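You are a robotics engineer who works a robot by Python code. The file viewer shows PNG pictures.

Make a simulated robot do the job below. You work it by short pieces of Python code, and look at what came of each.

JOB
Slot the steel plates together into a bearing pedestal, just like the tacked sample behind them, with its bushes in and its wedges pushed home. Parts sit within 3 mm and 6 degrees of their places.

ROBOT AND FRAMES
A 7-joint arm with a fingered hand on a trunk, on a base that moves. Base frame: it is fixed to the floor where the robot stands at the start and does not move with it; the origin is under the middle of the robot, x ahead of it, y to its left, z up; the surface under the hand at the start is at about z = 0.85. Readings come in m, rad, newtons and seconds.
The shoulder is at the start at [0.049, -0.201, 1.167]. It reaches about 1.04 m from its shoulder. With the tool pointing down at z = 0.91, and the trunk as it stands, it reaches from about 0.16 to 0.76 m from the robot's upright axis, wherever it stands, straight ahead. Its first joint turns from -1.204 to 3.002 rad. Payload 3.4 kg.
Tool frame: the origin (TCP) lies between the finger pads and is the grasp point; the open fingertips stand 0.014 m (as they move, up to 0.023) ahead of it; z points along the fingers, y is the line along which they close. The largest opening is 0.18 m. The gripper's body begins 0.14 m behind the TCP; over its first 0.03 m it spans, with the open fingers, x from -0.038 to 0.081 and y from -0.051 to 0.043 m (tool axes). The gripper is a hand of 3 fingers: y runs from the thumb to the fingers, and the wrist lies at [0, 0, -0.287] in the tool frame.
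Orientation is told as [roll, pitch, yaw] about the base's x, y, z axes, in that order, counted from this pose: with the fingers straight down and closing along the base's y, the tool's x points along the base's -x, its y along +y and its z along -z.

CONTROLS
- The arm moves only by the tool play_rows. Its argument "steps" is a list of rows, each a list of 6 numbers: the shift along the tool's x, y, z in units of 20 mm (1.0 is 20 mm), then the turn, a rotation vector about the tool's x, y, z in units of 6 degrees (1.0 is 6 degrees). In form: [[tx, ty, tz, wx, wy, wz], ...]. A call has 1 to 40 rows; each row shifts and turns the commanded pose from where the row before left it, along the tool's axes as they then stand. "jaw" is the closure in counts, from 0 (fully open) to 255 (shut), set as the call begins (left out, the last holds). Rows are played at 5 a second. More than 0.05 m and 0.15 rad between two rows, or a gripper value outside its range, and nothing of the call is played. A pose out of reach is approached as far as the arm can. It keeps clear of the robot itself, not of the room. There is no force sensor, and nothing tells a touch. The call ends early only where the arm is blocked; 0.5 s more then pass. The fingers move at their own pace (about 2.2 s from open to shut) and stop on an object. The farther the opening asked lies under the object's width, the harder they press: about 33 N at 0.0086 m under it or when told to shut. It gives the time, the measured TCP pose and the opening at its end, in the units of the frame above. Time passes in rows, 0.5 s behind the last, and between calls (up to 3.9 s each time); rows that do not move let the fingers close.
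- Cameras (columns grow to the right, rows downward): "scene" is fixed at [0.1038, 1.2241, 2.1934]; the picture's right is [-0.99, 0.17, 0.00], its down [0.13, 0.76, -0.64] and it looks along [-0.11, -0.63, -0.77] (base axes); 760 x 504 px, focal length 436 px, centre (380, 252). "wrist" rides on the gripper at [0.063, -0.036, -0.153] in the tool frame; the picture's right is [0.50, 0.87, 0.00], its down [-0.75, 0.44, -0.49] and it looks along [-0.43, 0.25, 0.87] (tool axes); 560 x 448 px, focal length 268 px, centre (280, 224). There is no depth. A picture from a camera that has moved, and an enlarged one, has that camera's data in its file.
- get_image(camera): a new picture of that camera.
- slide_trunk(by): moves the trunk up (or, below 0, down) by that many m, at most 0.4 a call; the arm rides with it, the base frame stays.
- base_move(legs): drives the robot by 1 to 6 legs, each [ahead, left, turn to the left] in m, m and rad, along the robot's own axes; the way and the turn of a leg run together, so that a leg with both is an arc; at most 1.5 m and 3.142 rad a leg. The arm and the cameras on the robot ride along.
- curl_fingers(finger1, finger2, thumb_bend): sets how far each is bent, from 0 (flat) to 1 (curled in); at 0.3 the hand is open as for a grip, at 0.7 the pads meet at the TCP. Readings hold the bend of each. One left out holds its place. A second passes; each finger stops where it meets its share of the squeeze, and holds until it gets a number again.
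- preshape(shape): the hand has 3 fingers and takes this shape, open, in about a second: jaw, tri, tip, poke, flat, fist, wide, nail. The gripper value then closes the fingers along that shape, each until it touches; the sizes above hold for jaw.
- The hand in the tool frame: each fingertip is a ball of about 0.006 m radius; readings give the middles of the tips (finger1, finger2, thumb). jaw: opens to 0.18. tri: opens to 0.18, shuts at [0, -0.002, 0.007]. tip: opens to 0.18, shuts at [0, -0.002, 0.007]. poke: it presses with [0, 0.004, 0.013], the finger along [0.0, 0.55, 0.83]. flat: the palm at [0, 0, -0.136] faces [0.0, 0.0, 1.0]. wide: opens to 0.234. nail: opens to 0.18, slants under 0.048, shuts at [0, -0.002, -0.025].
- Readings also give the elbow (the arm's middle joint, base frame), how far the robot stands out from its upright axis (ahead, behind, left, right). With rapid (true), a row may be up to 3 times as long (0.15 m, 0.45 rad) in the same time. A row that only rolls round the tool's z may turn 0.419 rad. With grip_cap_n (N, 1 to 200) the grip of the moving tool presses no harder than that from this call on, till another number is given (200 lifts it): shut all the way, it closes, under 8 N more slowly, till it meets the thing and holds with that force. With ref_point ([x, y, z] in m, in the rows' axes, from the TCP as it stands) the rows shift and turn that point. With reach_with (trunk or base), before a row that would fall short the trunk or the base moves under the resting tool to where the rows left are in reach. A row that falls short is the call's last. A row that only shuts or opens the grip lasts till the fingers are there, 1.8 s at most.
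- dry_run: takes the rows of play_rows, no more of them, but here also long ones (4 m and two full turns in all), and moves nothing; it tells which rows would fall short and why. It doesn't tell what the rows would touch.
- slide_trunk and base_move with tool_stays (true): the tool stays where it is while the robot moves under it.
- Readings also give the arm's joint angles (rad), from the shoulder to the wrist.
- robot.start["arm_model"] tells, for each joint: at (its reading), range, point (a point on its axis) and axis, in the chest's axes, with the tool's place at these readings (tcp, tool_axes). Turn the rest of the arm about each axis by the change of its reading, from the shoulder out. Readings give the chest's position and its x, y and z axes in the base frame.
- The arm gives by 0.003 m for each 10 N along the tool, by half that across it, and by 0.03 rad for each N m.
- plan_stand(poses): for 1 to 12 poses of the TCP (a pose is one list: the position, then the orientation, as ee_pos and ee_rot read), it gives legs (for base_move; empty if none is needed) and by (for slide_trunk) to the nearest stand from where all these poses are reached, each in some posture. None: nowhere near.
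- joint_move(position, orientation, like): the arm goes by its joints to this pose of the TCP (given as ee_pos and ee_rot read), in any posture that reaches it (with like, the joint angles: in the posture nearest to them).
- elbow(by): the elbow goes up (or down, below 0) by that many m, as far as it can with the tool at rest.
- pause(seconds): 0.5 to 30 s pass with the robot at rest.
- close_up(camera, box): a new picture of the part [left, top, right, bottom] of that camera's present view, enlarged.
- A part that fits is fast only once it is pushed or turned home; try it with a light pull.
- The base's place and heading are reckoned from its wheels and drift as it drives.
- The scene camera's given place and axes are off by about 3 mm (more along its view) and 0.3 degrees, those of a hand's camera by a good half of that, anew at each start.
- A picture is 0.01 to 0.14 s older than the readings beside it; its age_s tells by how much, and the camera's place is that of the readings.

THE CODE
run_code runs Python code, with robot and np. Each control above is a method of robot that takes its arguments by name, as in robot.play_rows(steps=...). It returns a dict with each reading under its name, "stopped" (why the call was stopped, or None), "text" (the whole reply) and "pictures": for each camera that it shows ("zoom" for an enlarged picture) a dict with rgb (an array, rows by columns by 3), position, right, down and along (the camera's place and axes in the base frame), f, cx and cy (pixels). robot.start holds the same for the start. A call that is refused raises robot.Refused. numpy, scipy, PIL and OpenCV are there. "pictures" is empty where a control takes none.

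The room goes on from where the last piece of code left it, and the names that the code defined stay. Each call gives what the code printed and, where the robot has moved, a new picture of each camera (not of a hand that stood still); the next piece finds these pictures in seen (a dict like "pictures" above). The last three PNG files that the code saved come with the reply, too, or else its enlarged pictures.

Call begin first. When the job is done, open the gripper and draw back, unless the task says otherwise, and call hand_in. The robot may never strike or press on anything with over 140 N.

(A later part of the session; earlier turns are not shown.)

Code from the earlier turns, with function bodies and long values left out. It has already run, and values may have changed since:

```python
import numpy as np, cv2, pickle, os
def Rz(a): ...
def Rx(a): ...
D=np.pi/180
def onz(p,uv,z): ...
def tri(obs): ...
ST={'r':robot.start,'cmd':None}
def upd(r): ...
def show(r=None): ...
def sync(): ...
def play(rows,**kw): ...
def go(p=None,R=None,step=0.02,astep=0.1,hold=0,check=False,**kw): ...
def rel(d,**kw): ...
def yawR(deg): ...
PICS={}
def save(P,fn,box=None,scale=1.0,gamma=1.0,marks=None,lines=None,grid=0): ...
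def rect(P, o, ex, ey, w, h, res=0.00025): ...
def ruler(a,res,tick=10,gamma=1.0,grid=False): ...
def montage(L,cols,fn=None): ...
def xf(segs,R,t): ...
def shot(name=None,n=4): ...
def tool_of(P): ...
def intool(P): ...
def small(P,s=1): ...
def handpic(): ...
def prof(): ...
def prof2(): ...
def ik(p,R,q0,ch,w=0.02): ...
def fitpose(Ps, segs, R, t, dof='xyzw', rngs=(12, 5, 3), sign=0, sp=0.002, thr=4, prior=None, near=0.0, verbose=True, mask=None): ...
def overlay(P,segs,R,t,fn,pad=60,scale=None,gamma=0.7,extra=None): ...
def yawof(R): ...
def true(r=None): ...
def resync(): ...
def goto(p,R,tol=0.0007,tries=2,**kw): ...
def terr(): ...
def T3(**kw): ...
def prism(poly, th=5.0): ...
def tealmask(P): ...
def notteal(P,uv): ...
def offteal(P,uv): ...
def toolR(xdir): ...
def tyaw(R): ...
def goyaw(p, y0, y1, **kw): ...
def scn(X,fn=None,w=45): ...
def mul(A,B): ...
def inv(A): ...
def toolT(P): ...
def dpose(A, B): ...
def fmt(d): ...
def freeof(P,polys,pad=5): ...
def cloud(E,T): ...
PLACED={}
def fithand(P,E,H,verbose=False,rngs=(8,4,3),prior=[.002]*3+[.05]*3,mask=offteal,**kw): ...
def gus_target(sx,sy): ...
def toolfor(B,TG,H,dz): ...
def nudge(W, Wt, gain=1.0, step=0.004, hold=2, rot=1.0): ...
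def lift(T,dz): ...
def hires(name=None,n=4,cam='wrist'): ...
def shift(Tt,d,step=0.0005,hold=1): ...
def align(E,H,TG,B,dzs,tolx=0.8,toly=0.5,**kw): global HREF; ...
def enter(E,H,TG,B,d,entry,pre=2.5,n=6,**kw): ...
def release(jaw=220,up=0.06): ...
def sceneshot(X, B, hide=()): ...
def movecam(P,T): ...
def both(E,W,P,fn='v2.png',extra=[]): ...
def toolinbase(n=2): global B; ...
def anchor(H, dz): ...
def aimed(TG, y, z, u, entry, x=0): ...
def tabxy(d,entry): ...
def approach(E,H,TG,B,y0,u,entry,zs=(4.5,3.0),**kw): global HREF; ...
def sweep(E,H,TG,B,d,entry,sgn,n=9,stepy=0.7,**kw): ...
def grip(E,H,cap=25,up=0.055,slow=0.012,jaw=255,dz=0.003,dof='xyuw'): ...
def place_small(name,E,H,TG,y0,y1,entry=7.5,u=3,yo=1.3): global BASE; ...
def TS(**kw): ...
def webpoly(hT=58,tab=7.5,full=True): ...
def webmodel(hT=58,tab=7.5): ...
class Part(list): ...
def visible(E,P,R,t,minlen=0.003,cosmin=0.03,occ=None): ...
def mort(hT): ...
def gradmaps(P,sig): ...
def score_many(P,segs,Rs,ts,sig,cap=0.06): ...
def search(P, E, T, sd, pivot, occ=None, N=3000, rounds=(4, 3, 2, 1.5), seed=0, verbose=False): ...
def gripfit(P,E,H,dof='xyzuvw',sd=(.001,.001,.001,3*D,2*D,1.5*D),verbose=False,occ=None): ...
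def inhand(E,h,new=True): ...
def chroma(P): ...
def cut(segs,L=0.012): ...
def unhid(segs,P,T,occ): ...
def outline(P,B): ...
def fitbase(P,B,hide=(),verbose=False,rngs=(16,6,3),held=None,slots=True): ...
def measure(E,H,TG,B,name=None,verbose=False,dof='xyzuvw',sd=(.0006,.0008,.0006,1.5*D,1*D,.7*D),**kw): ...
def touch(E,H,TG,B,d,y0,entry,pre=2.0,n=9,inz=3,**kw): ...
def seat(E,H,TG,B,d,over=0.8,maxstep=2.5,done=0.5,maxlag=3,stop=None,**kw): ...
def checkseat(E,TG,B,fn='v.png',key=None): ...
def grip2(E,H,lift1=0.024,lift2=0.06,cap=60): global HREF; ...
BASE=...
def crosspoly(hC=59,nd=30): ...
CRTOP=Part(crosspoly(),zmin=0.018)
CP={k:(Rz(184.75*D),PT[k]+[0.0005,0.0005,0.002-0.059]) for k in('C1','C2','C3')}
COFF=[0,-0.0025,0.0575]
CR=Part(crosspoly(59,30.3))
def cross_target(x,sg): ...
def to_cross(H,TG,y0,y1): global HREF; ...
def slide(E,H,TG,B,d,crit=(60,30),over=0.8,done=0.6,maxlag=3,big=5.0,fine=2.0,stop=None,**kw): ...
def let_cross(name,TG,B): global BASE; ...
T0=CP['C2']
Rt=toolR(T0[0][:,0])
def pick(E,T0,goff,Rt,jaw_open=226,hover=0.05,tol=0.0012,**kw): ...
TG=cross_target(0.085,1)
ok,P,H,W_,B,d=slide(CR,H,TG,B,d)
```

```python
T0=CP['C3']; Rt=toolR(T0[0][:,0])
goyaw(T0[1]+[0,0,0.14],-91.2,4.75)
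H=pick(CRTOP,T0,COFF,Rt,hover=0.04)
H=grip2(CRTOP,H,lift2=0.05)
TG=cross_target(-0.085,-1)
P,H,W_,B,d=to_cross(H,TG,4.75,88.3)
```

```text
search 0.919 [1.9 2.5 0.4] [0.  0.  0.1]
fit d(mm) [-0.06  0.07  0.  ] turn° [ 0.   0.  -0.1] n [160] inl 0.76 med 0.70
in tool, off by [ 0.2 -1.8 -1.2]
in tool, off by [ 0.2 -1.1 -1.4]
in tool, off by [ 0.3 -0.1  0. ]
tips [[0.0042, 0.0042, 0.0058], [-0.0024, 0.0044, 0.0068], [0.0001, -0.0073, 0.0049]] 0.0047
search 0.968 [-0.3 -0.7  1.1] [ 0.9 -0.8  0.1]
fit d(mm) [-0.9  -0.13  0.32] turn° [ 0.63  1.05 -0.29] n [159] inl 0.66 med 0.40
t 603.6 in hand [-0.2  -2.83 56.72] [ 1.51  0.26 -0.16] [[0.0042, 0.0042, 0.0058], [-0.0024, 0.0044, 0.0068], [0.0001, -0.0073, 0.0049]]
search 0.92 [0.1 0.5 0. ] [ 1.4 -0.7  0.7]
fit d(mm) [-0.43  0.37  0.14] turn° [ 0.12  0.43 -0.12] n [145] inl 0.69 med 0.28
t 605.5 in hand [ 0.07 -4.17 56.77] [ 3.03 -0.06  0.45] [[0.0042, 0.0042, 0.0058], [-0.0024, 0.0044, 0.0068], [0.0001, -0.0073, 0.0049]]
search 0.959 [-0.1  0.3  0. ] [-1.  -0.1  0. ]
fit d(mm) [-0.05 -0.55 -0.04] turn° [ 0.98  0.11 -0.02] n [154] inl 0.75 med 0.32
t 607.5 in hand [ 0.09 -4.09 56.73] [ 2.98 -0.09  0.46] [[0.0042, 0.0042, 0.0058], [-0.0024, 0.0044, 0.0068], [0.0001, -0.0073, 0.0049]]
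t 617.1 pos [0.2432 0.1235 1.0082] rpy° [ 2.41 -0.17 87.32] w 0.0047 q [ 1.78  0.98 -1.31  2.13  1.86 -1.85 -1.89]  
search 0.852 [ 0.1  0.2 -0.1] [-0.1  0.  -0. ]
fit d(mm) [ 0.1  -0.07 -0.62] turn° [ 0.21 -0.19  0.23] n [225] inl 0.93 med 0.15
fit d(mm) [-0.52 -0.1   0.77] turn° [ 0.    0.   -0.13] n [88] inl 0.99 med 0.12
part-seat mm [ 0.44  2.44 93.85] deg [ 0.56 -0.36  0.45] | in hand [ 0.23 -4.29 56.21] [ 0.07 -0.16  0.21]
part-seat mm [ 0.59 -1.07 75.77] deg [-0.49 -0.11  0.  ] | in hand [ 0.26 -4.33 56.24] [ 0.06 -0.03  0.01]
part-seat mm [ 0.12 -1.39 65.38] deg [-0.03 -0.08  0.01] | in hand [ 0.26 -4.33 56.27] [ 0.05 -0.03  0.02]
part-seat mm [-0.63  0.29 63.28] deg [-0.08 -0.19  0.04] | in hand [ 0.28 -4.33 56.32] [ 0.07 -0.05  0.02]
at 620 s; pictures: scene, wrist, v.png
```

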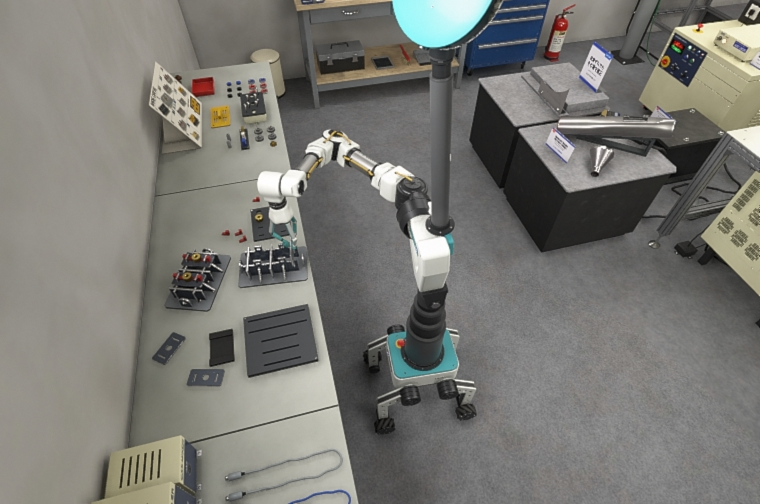

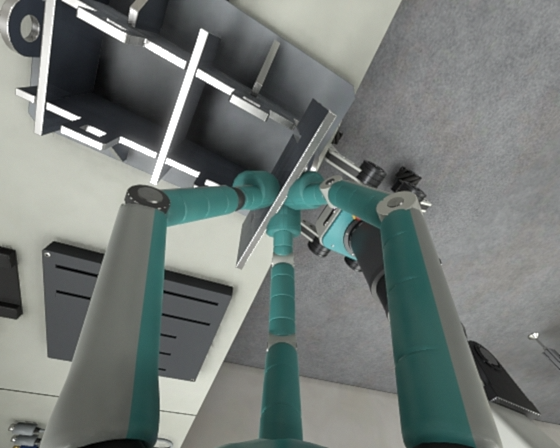

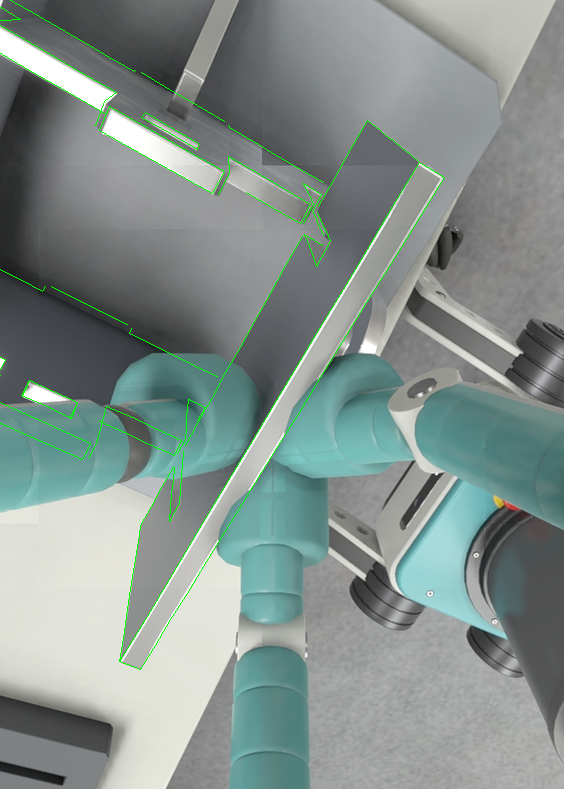

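```python
lib21 = r'''
REFS=['WA','WB']
def fitbase(P,B,hide=(),verbose=False,rngs=(16,6,3),held=None,wide=False):
    def refsegs(B):
        occ={k:(E,mul(B,T)) for k,(E,T) in PLACED.items()}; s3=[]
        for k in REFS:
            E,T=PLACED[k]; s=visible(E,P,*mul(B,T),occ=[o for j,o in occ.items() if j!=k]+([held] if held else []),cosmin=0.08)
            s3+=[q for q in xf(s,*T) if min(q[0][2],q[1][2])>0.02]
        return s3,unhid(outline(P,B),P,B,list(occ.values())+([held] if held else []))
    s3,s2=refsegs(B); mk=freeof(P,list(hide),pad=8)
    class Raw(list): pass
    E=[(a,b,np.array([0,0,1.]),np.array([0,0,1.])) for a,b in s3]
    k=3 if wide else 1
    B=search(P,E,B,[.0015*k,.0015*k,.001,.1*D,.1*D,.2*D*k],[0,0,0.06],N=1500*k,rounds=(4,2.5,1.5),verbose=verbose)
    s3,s2=refsegs(B)
    Ps=[p for p,s in((P,s3),(chroma(P),s2)) if s]; Ss=[s for s in(s3,s2) if s]; Sn=[[sg]*len(s) for sg,s in((0,s3),(1,s2)) if s]
    return fitpose(Ps,Ss,*B,'xyzuvw',rngs=(6,4),sign=Sn,mask=mk,verbose=verbose,prior=[.002]*3+[.001]*3,sp=0.003)
'''
open('lib21.py','w').write(lib21); exec(lib21)
B2=fitbase(P,B,verbose=True,held=(CR,W_)); print(fmt(dpose(B2,B)))
P,H,W_,B,d=measure(CR,H,TG,B2,'i2')
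ok,P,H,W_,B,d=slide(CR,H,TG,B,d); print(ok)
if ok: let_cross('C3',TG,B)
else: overlay(P,visible(CR,P,*W_),*W_,'v.png',pad=100,scale=0.8); scn(B[1]+[0,0,0.04],'v2.png',45);
```

```text
search 0.71 [-0.1 -0.   0.2] [-0.1 -0.  -0.1]
fit d(mm) [ 0.06  0.07 -0.06] turn° [-0.07 -0.04  0.1 ] n [321, 80] inl 0.76 med 0.58
mm [0.01 0.01 0.11] deg [-0.13 -0.05 -0.03]
part-seat mm [-0.43  0.35 63.23] deg [-0.15 -0.06  0.09] | in hand [ 0.28 -4.33 56.33] [ 0. -0. -0.]
part-seat mm [ 0.68  0.96 62.1 ] deg [-0.13 -0.06  0.08] | in hand [ 0.27 -4.34 56.27] [0.   0.01 0.01]
part-seat mm [-0.27  1.68 60.01] deg [-0.11 -0.08  0.06] | in hand [ 0.27 -4.33 56.35] [0.01 0.01 0.  ]
part-seat mm [-0.71 -0.49 58.74] deg [-0.13 -0.07  0.08] | in hand [ 0.28 -4.35 56.24] [ 0.01 -0.01  0.02]
part-seat mm [ 0.43 -0.28 57.58] deg [-0.12 -0.05  0.1 ] | in hand [ 0.28 -4.35 56.28] [ 0.01 -0.    0.02]
part-seat mm [ 0.41 -0.09 55.05] deg [-0.07 -0.04  0.09] | in hand [ 0.26 -4.34 56.36] [0.02 0.02 0.02]
part-seat mm [-0.11  1.1  48.23] deg [ 0.14 -0.06  0.09] | in hand [ 0.29 -4.36 56.41] [ 0.05 -0.02  0.04]
part-seat mm [ 0.06  0.85 44.08] deg [ 0.31 -0.    0.11] | in hand [ 0.23 -4.36 56.39] [0.06 0.04 0.04]
part-seat mm [-0.08 -0.24 40.22] deg [0.27 0.04 0.14] | in hand [ 0.21 -4.38 56.33] [0.05 0.07 0.06]
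part-seat mm [ 0.01  0.58 34.77] deg [0.24 0.   0.15] | in hand [ 0.24 -4.39 56.34] [0.07 0.04 0.07]
part-seat mm [-1.27  0.2  31.61] deg [ 0.2  -0.03  0.15] | in hand [ 0.23 -4.37 56.29] [ 0.04 -0.    0.04]
part-seat mm [ 0.48 -0.05 30.  ] deg [0.4  0.08 0.08] | in hand [ 0.18 -4.53 56.23] [ 0.2   0.1  -0.01]
part-seat mm [ 0.24 -0.07 27.95] deg [0.54 0.12 0.14] | in hand [ 0.13 -4.66 56.24] [0.33 0.14 0.05]
part-seat mm [ 0.27  0.01 25.68] deg [0.33 0.1  0.11] | in hand [ 0.15 -4.49 56.23] [0.16 0.12 0.03]
part-seat mm [-0.07  0.34 22.01] deg [-0.01 -0.57  0.07] | in hand [ 0.74 -4.18 56.32] [-0.15 -0.54 -0.03]
part-seat mm [-0.07  0.36 16.43] deg [ 0.29 -0.49  0.05] | in hand [ 0.67 -4.36 56.5 ] [ 0.1  -0.46 -0.04]
part-seat mm [ 0.13  0.26 10.75] deg [0.58 0.5  0.1 ] | in hand [-0.21 -4.66 56.33] [ 0.39  0.51 -0.  ]
part-seat mm [0.43 0.43 5.66] deg [ 0.63 -1.37  0.27] | in hand [ 1.63 -4.69 56.34] [ 0.43 -1.47  0.2 ]
part-seat mm [0.01 0.51 3.1 ] deg [ 0.56 -0.43  0.08] | in hand [ 0.61 -4.55 56.48] [ 0.38 -0.4  -0.01]
part-seat mm [0.11 0.38 0.95] deg [0.69 0.36 0.06] | in hand [-0.11 -4.67 56.54] [ 0.43  0.39 -0.01]
part-seat mm [ 0.29  0.59 -0.02] deg [0.7  0.   0.17] | in hand [ 0.19 -4.56 56.23] [0.47 0.05 0.08]
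True
[[0.0127, 0.0071, 0.0067], [-0.013, 0.0074, 0.0071], [0.0, -0.0139, 0.0069]]
search 0.724 [ 2.   0.2 -0.9] [ 0.  -0.  -0.2]
fit d(mm) [-0.02  0.08  0.03] turn° [-0.02  0.12  0.11] n [350, 90] inl 0.76 med 0.57
fit d(mm) [ 0.87 -0.22 -1.  ] turn° [ 1.03 -0.13  0.01] n [143] inl 0.93 med 0.14
seated mm [ 0.25  0.42 -0.81] deg [ 0.56 -0.05 -0.01]
at 649 s; pictures: scene, wrist, v3.png
```

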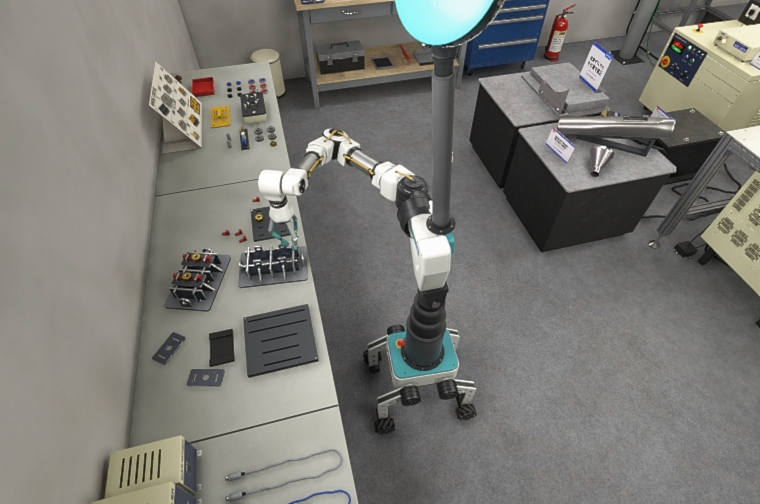

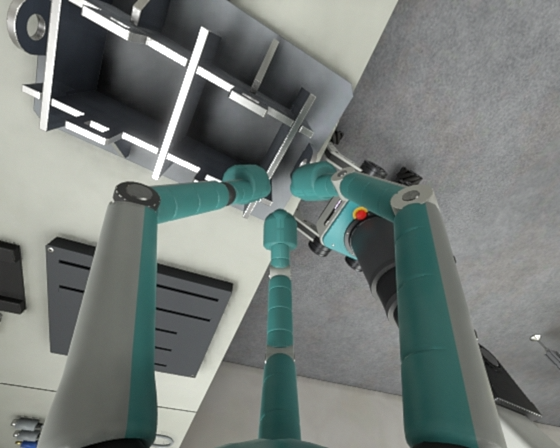

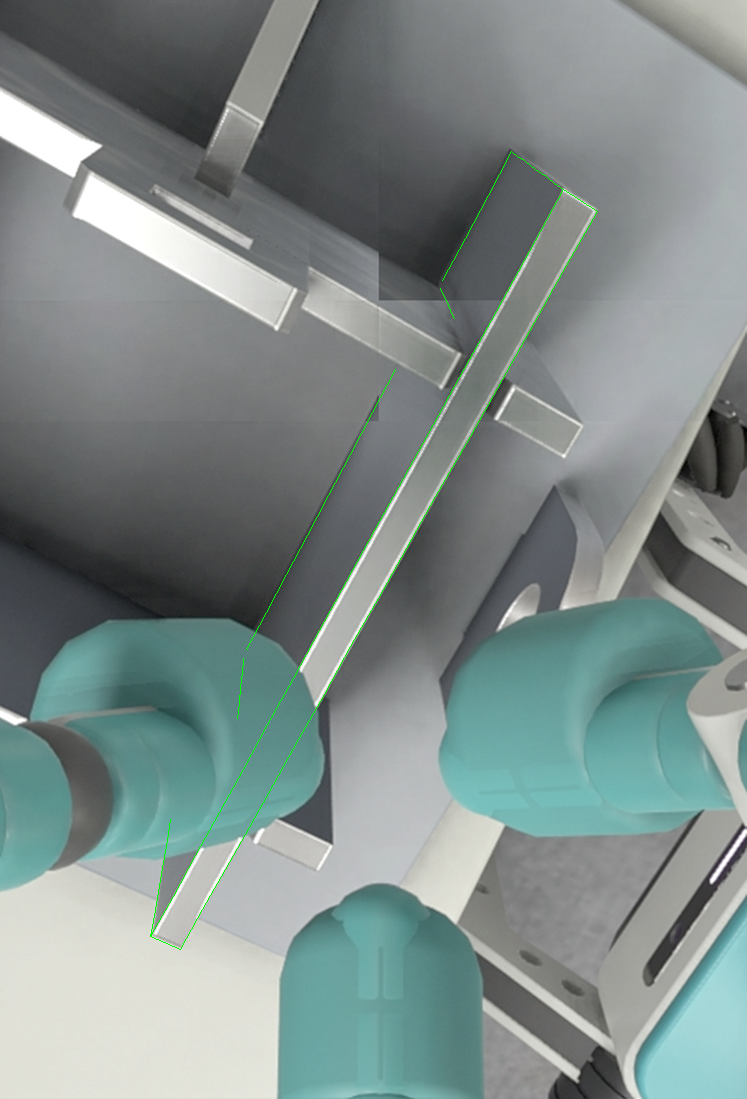

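```python
pickle.dump((BASE,{k:v[1] for k,v in PLACED.items()}),open('state.pk','wb'))
rel([0,0,0.02]); resync()
goyaw([0.22,-0.15,1.0],87.3,20,jaw=0)
go([0.03,-0.2,0.98],yawR(20),check=True,hold=2); show()
P=shot('u1',2); save(P,'v.png',gamma=0.6)
```

```text
t 655.0 pos [ 0.0312 -0.2008  0.9777] rpy° [ 0.23  0.   19.65] w 0.1798 q [ 1.67  1.97 -1.26  2.28  1.77 -1.81 -1.58]
at 655 s; pictures: scene, wrist, v.png
```

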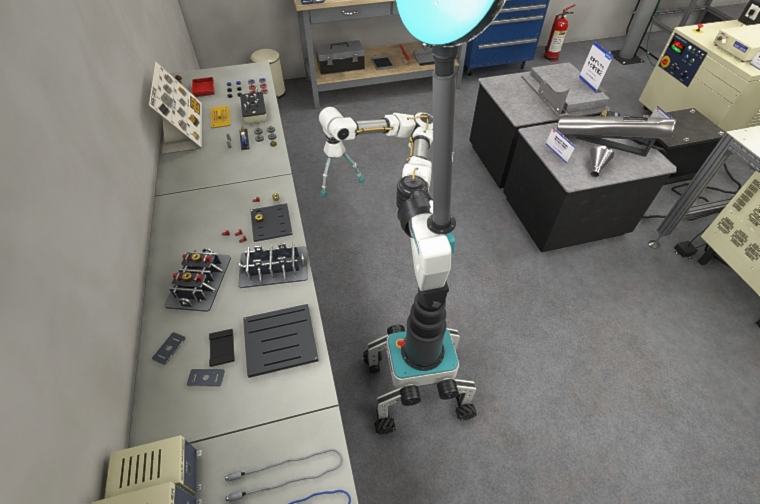

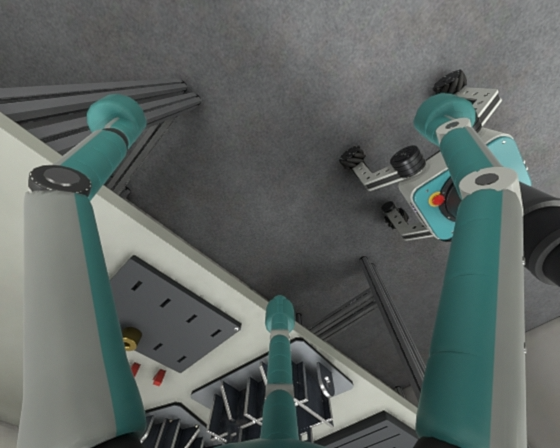

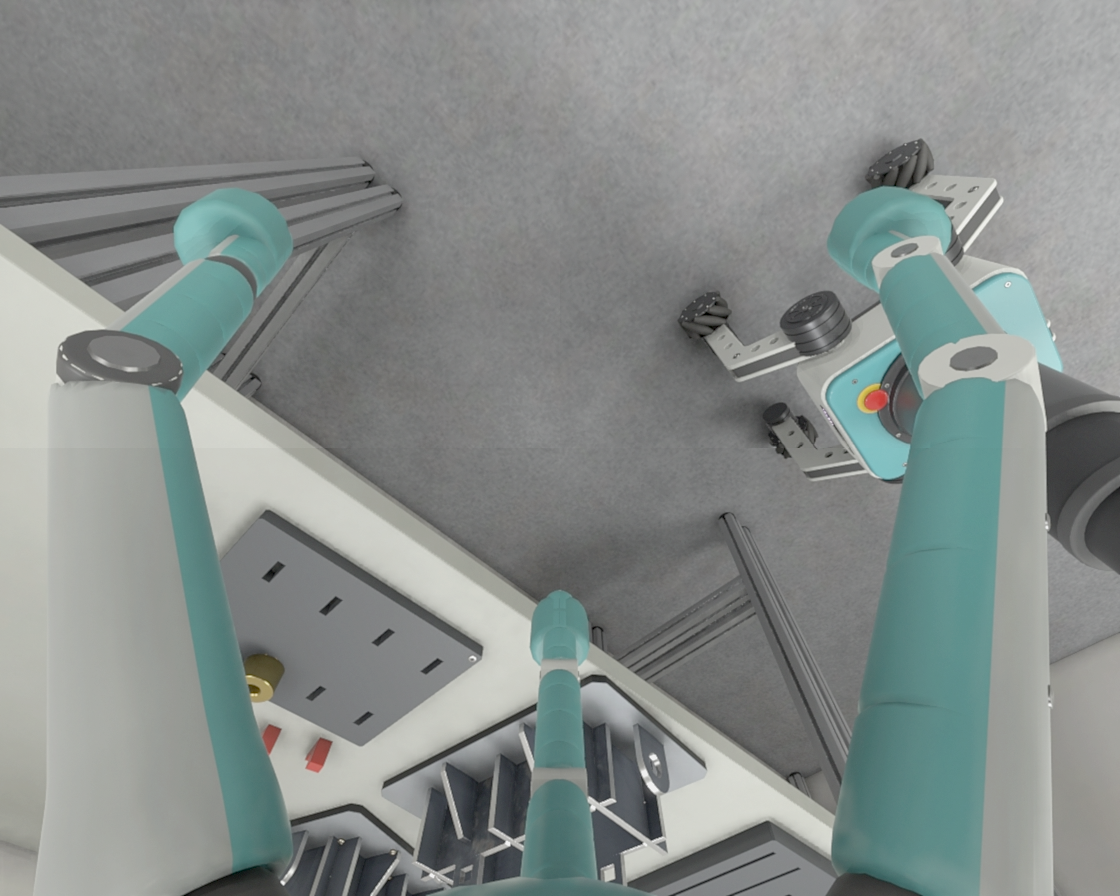

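```python
print([onz(P,uv,0) for uv in [(728,517),(400,200),(705,315),(778,440),(598,630)]])
go([0.22,-0.15,1.02],yawR(0),check=True); go([0.44,0.27,1.02],yawR(0),check=True,jaw=145,step=0.025)
resync(); go([0.44,0.285,0.875],yawR(0),step=0.012,hold=2,check=True)
print(ST['r']['fingertips']); resync()
for i in range(14):
    r=rel([0,0,-0.0013],hold=2); p,R=true(); print(round(ST['cmd'][0][2],4),round(p[2],4),np.array(r['fingertips'])[:,2],np.round(np.array(r['ee_rot'])/D,2))
    if p[2]-ST['cmd'][0][2]>0.003 or np.mean(np.array(r['fingertips'])[:,2])<0.005: break
scn(p,'v.png',30);
```

```text
[array([0.1954, 0.6768, 0.    ]), array([ 0.2772, -0.385 ,  0.    ]), array([-0.0494,  0.1846,  0.    ]), array([-0.0182,  0.5564,  0.    ]), array([0.7168, 0.7871, 0.    ])]
[[0.0391, 0.022, 0.0069], [-0.0382, 0.0218, 0.0066], [-0.0009, -0.0454, 0.0071]]
0.8721 0.8713 [0.0069 0.0066 0.0071] [ 0.23 -0.29 -0.29]
0.8708 0.8703 [0.0069 0.0066 0.0071] [ 0.23 -0.29 -0.29]
0.8695 0.8685 [0.0069 0.0066 0.0071] [ 0.23 -0.29 -0.29]
0.8682 0.8682 [0.0069 0.0066 0.0071] [ 0.23 -0.29 -0.29]
0.8669 0.866 [0.0069 0.0066 0.0071] [ 0.23 -0.29 -0.29]
0.8656 0.8642 [0.0069 0.0066 0.0071] [ 0.29 -0.17 -0.29]
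0.8643 0.8641 [0.0074 0.0075 0.0071] [ 0.29 -0.17 -0.29]
0.863 0.8641 [0.0079 0.0072 0.0071] [ 0.34  0.06 -0.29]
0.8617 0.8639 [0.0072 0.0073 0.0074] [ 0.23 -0.17 -0.23]
0.8604 0.8639 [0.0063 0.0073 0.0074] [ 0.34 -0.06 -0.52]
at 673 s; pictures: scene, wrist, v.png
```

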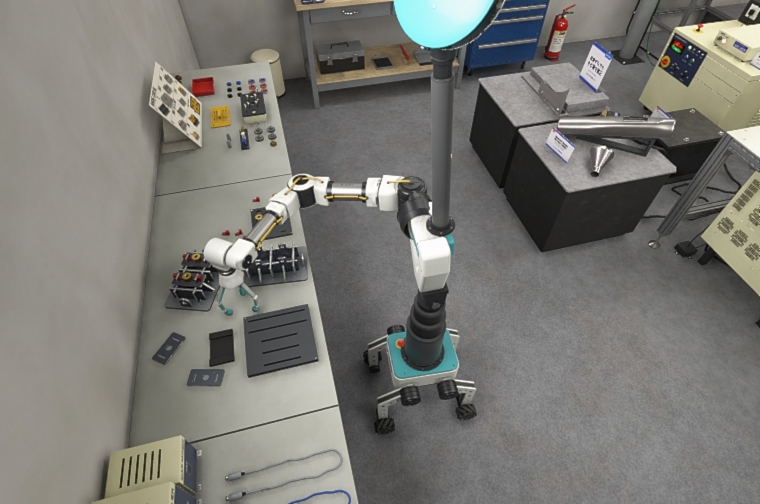

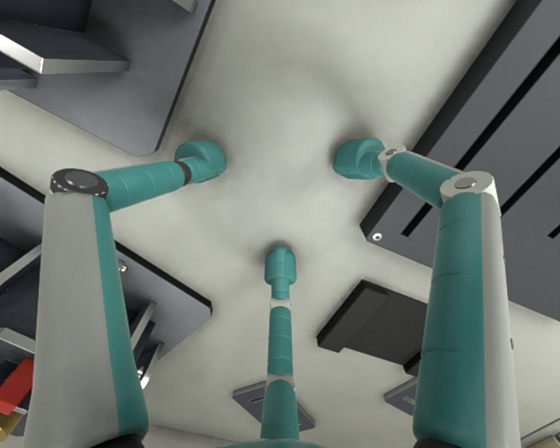

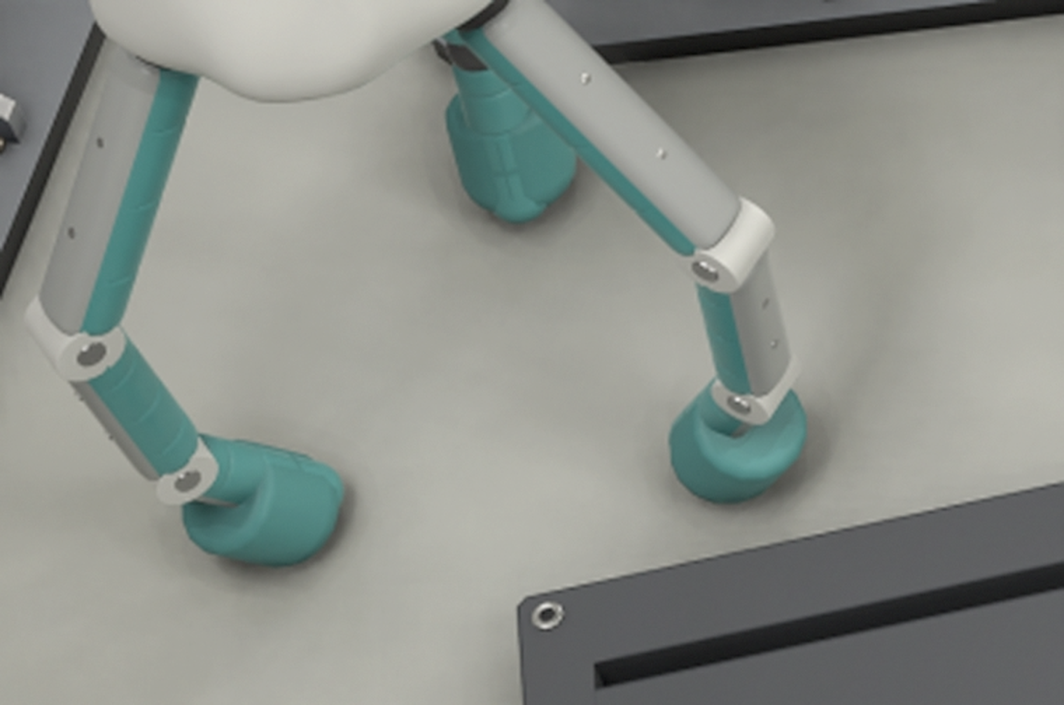

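```python
rel([0,0,0.02],step=0.005); go([0.44,0.285,1.02],step=0.02); go([0.36,0.42,1.02],jaw=0)
r=upd(robot.base_move(legs=[[0.2,0,0]])); show(); print(r['robot x, y, heading'],r['stopped']); sync()
for nm,p,y in [('k1',[0.55,0.50,0.95],0),('k2',[0.63,0.42,0.95],-40),('k3',[0.58,0.47,0.95],-140)]:
  try:
    go(p,yawR(y),check=True,astep=0.14,hold=2); show(); print(terr())
    P=shot(nm); save(P,nm+'.png',box=[450,0,1800,1300],gamma=0.7,grid=100,scale=0.8)
  except RuntimeError as e: print(e)
```

```text
t 680.9 pos [0.5594 0.4223 1.0171] rpy° [ 0.17 -0.23  0.17] w 0.1794 q [ 1.82  0.2  -1.4   1.51  1.7  -1.78 -0.23]  
[-0.0495, 0.3514, 0.001] None
t 682.6 pos [0.5472 0.4993 0.9511] rpy° [0.17 0.06 0.11] w 0.1794 q [ 1.73  0.04 -1.45  1.43  1.61 -1.7  -0.18]  
(array([-2.8, -0.7,  1.1]), array([0.17, 0.06, 0.11]))
t 684.4 pos [0.6292 0.4197 0.9504] rpy° [ -0.17   0.23 -40.11] w 0.1794 q [ 1.73  0.1  -1.47  1.22  1.59 -1.7   0.26]  
(array([-0.8, -0.3,  0.4]), array([ 0.02,  0.29, -0.11]))
t 687.6 pos [0.5789 0.4707 0.9484] rpy° [  -0.34    0.11 -140.03] w 0.1794 q [ 1.75  0.07 -1.5   1.36  1.64 -1.66  2.17]  
(array([-1.1,  0.7, -1.6]), array([ 0.34,  0.13, -0.03]))
at 688 s; pictures: scene, wrist, k1.png, k2.png, k3.png
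```

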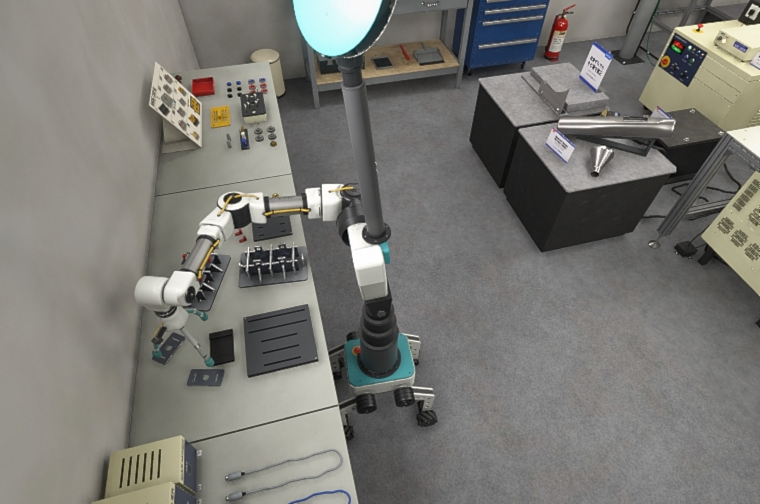

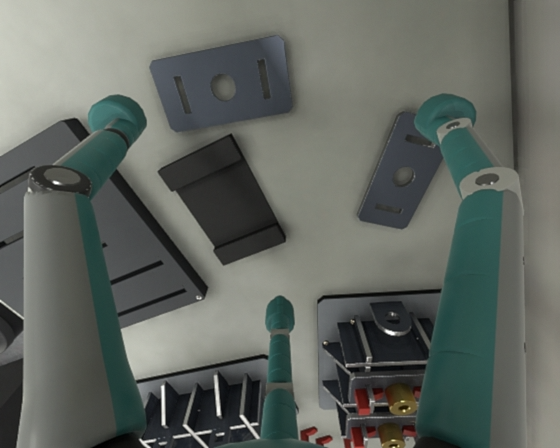

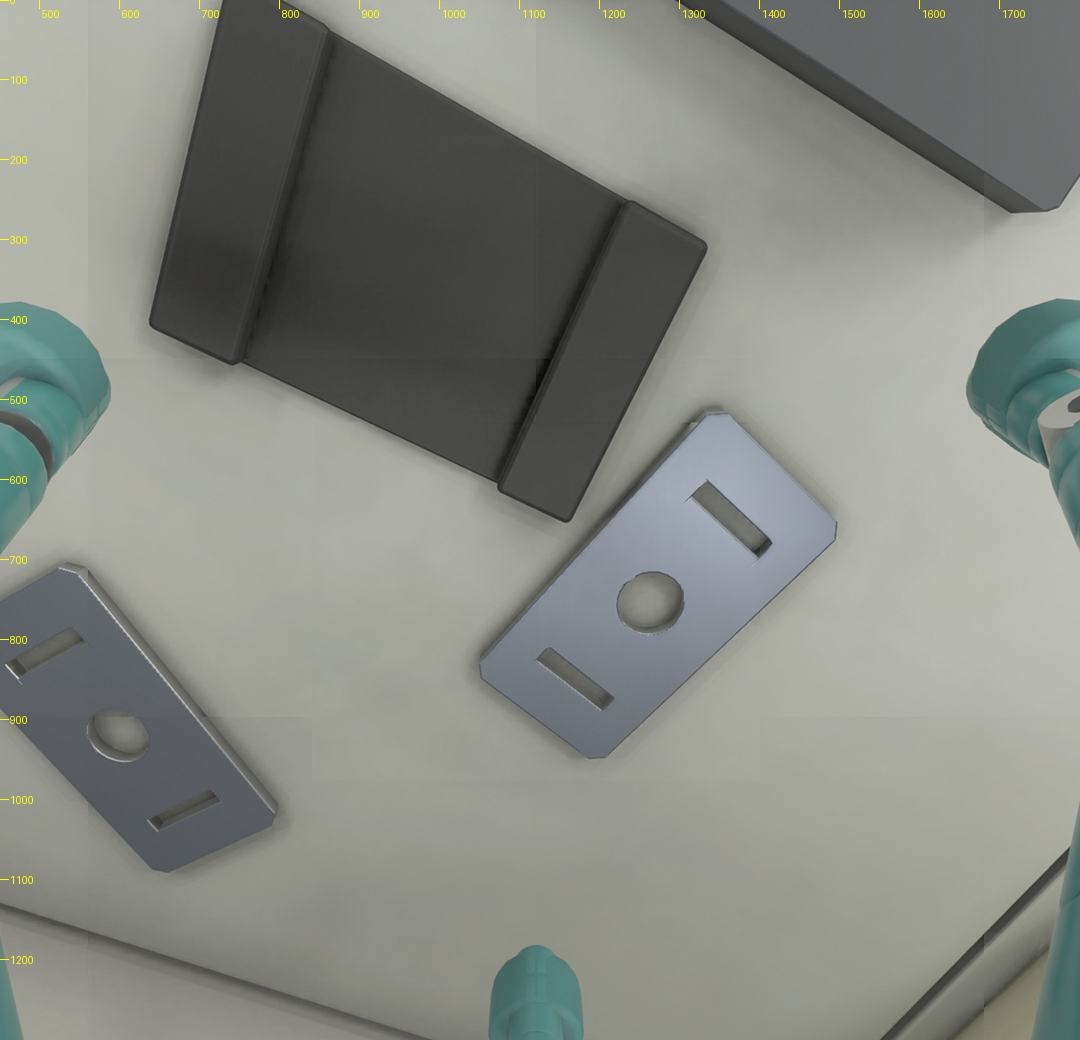

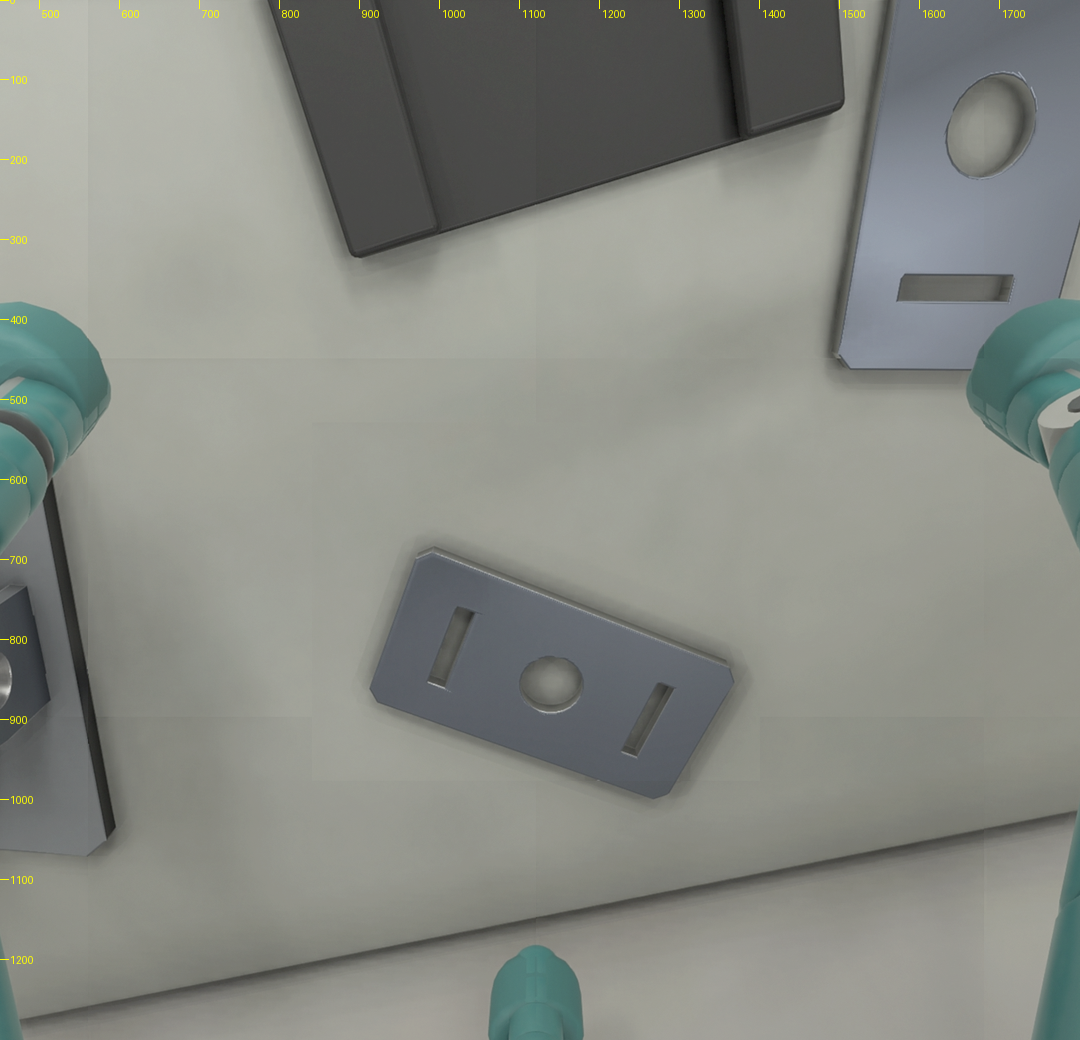

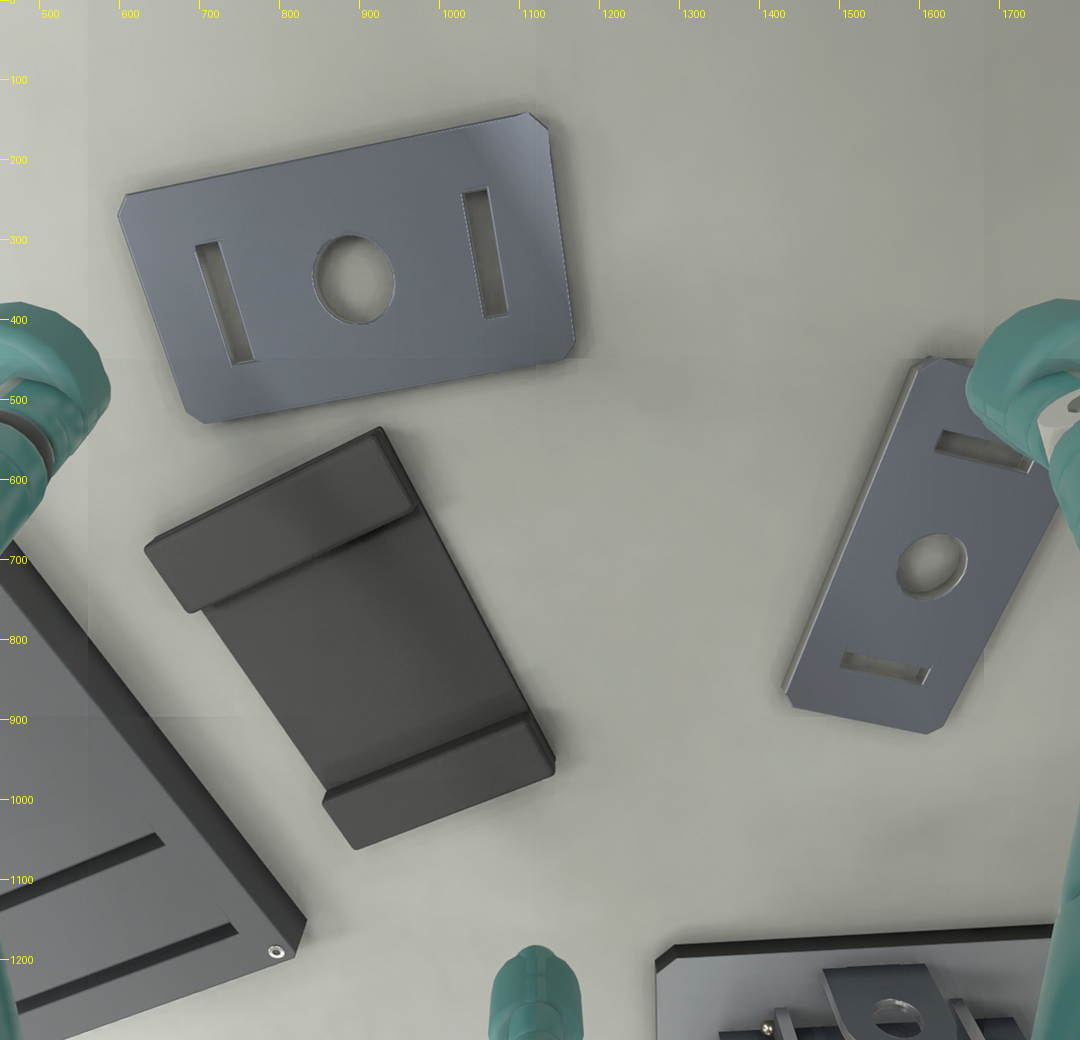

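```python
def TK(**kw): return tri([(PICS[k],(v[0]/0.8+450,v[1]/0.8)) for k,v in kw.items()])
K1=TK(k1=(118,735),k2=(551,684),k3=(932,566)); K2=TK(k1=(650,602),k2=(992,125),k3=(354,278)); print(K1,K2)
f8=lambda n,u,z:onz(PICS[n],(u[0]/0.8+450,u[1]/0.8),z)
a=f8('k2',(452,646),.855); b=f8('k2',(648,720),.855); y1=np.arctan2(*(b-a)[1::-1]); print(y1/D,np.linalg.norm(b-a))
a=f8('k3',(225,302),.855); b=f8('k3',(485,253),.855); y2=np.arctan2(*(b-a)[1::-1]); print(y2/D,np.linalg.norm(b-a))
print('wall',f8('k2',(30,1018),.85),f8('k2',(1070,812),.85))
print('rest',TK(k1=(568,520),k3=(378,434)),TK(k1=(151,323),k3=(553,773)),TK(k1=(706,247),k3=(146,550)))
o1=f8('k2',(551,684),.855); o2=f8('k3',(354,278),.855)
a=ruler(rect(PICS['k2'],o1,Rz(y1)[:,0],-Rz(y1)[:,1],0.13,0.08,0.000125),0.000125,5,grid=True)
b=ruler(rect(PICS['k3'],o2,Rz(y2)[:,0],-Rz(y2)[:,1],0.13,0.10,0.000125),0.000125,5,grid=True)
montage([a,b],1,'v.png')
```

```text
(array([0.6881, 0.4137, 0.8508]), [0.47, 0.52, 0.25]) (array([0.5548, 0.5463, 0.8504]), [0.43, 0.4, 0.35])
57.09131246182121 0.07006109699449074
-10.597766509000012 0.06991891844571521
wall [0.8068 0.168  0.85  ] [0.7725 0.5908 0.85  ]
rest (array([0.5447, 0.5087, 0.8548]), [0.22, 0.22]) (array([0.554 , 0.3853, 0.8568]), [0.19, 0.19]) (array([0.4658, 0.5022, 0.858 ]), [0.12, 0.12])
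at 688 s; pictures: v.png
```

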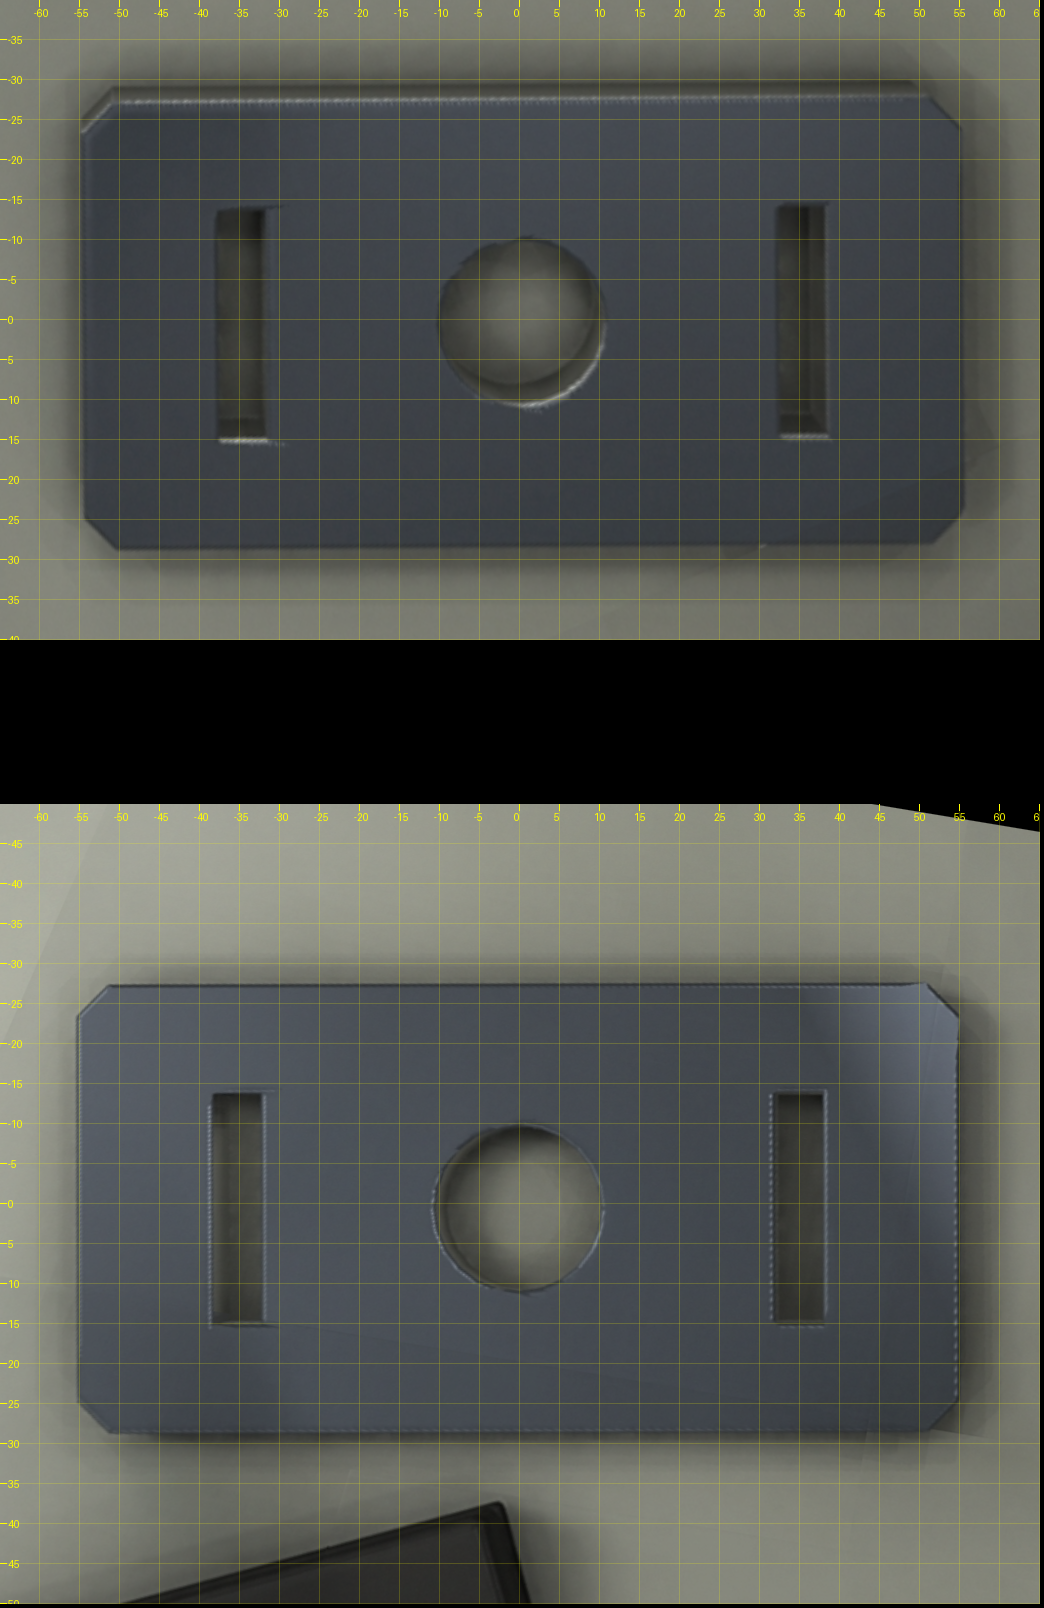

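```python
lib22 = r'''
class Flat(Part):
    # a Part laid flat: outline in x, y; z from 0 to its thickness
    def __init__(s,poly,holes=(),th=5.0,minlen=0):
        super().__init__(poly,holes,th); s.Q=Rx(-np.pi/2); s.o=np.array([0,0,th/2000])
        s[:]=[(s.Q@a+s.o,s.Q@b+s.o,s.Q@n1,s.Q@n2) for a,b,n1,n2 in s]
    def blocks(s,X,c): return super().blocks((np.atleast_2d(X)-s.o)@s.Q,(c-s.o)@s.Q)
def circ(r,n=16,cw=False):
    a=np.arange(n)*2*np.pi/n*(-1 if cw else 1); return list(zip(r*np.cos(a),r*np.sin(a)))
CAP=Flat([(-51,-28),(51,-28),(55,-24),(55,24),(51,28),(-51,28),(-55,24),(-55,-24)],
  [[(c-3.05,-14.5),(c-3.05,14.5),(c+3.05,14.5),(c+3.05,-14.5)] for c in(-35,35)]+[circ(10.45,18,True)])
def flatfit(P,E,T,sd=(.002,.002,.001,0,0,1*D),dof='xyzw',occ=None,verbose=True):
    T=search(P,E,T,sd,[0,0,0],verbose=verbose,occ=occ)
    return fitpose(P,visible(E,P,*T,occ=occ),*T,dof,rngs=(5,3),mask=offteal,prior=[.002,.002,.001,.02,.02,.02],verbose=verbose)
'''
open('lib22.py','w').write(lib22); exec(lib22)
T1=flatfit(PICS['k2'],CAP,(Rz(y1+np.pi),o1-[0,0,.005])); print(T1[1],yawof(T1[0]))
T2=flatfit(PICS['k3'],CAP,(Rz(y2),o2-[0,0,.005])); print(T2[1],yawof(T2[0]))
Rt=toolR(T1[0][:,0]); print(tyaw(Rt))
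KOFF=np.array([0,-0.0112,0.0140])
pg=T1[1]-Rt@KOFF
goyaw([0.60,0.44,0.95],-140,tyaw(Rt),jaw=132); print(ST['r']['fingertips'],ST['r']['grip_width'])
resync(); go(pg+[0,0,0.04],Rt,hold=2,check=True,step=0.015); show(); print(ST['r']['stands out'],ST['r']['robot x, y, heading'])
P=shot('p1'); T1=flatfit(P,CAP,T1); print(T1[1])
overlay(P,visible(CAP,P,*T1),*T1,'v.png',pad=120,scale=1)
```

```text
search 0.83 [ 0.  -0.2  0.7] [0.  0.  0.4]
fit d(mm) [0.11 0.03 0.01] turn° [0.   0.   0.09] n [295] inl 0.88 med 0.51
[0.6854 0.4138 0.8507] -122.44622467044708
search 0.79 [-0.4 -0.4  0.4] [0. 0. 0.]
fit d(mm) [-0.02 -0.07 -0.08] turn° [0.   0.   0.07] n [259] inl 0.76 med 0.36
[0.5552 0.546  0.8503] -10.510683778881976
57.55377532955293
[[0.0417, 0.0251, 0.0071], [-0.0431, 0.025, 0.0072], [0.0002, -0.0497, 0.0076]] 0.0863
t 695.3 pos [0.674  0.4203 0.9063] rpy° [ 0.11 -0.06 57.52] w 0.0863 q [ 1.68 -0.02 -1.5   0.94  1.53 -1.64 -1.62]  
[0.8, 0.284, 0.265, 0.266] [-0.0495, 0.3514, 0.001]
search 0.718 [-2.  -0.1 -1.5] [ 0.   0.  -0.1]
fit d(mm) [-0.07  0.07 -0.5 ] turn° [0.   0.   0.06] n [272] inl 0.64 med 0.79
[0.6863 0.4156 0.8487]
at 695 s; pictures: scene, wrist, v.png
```

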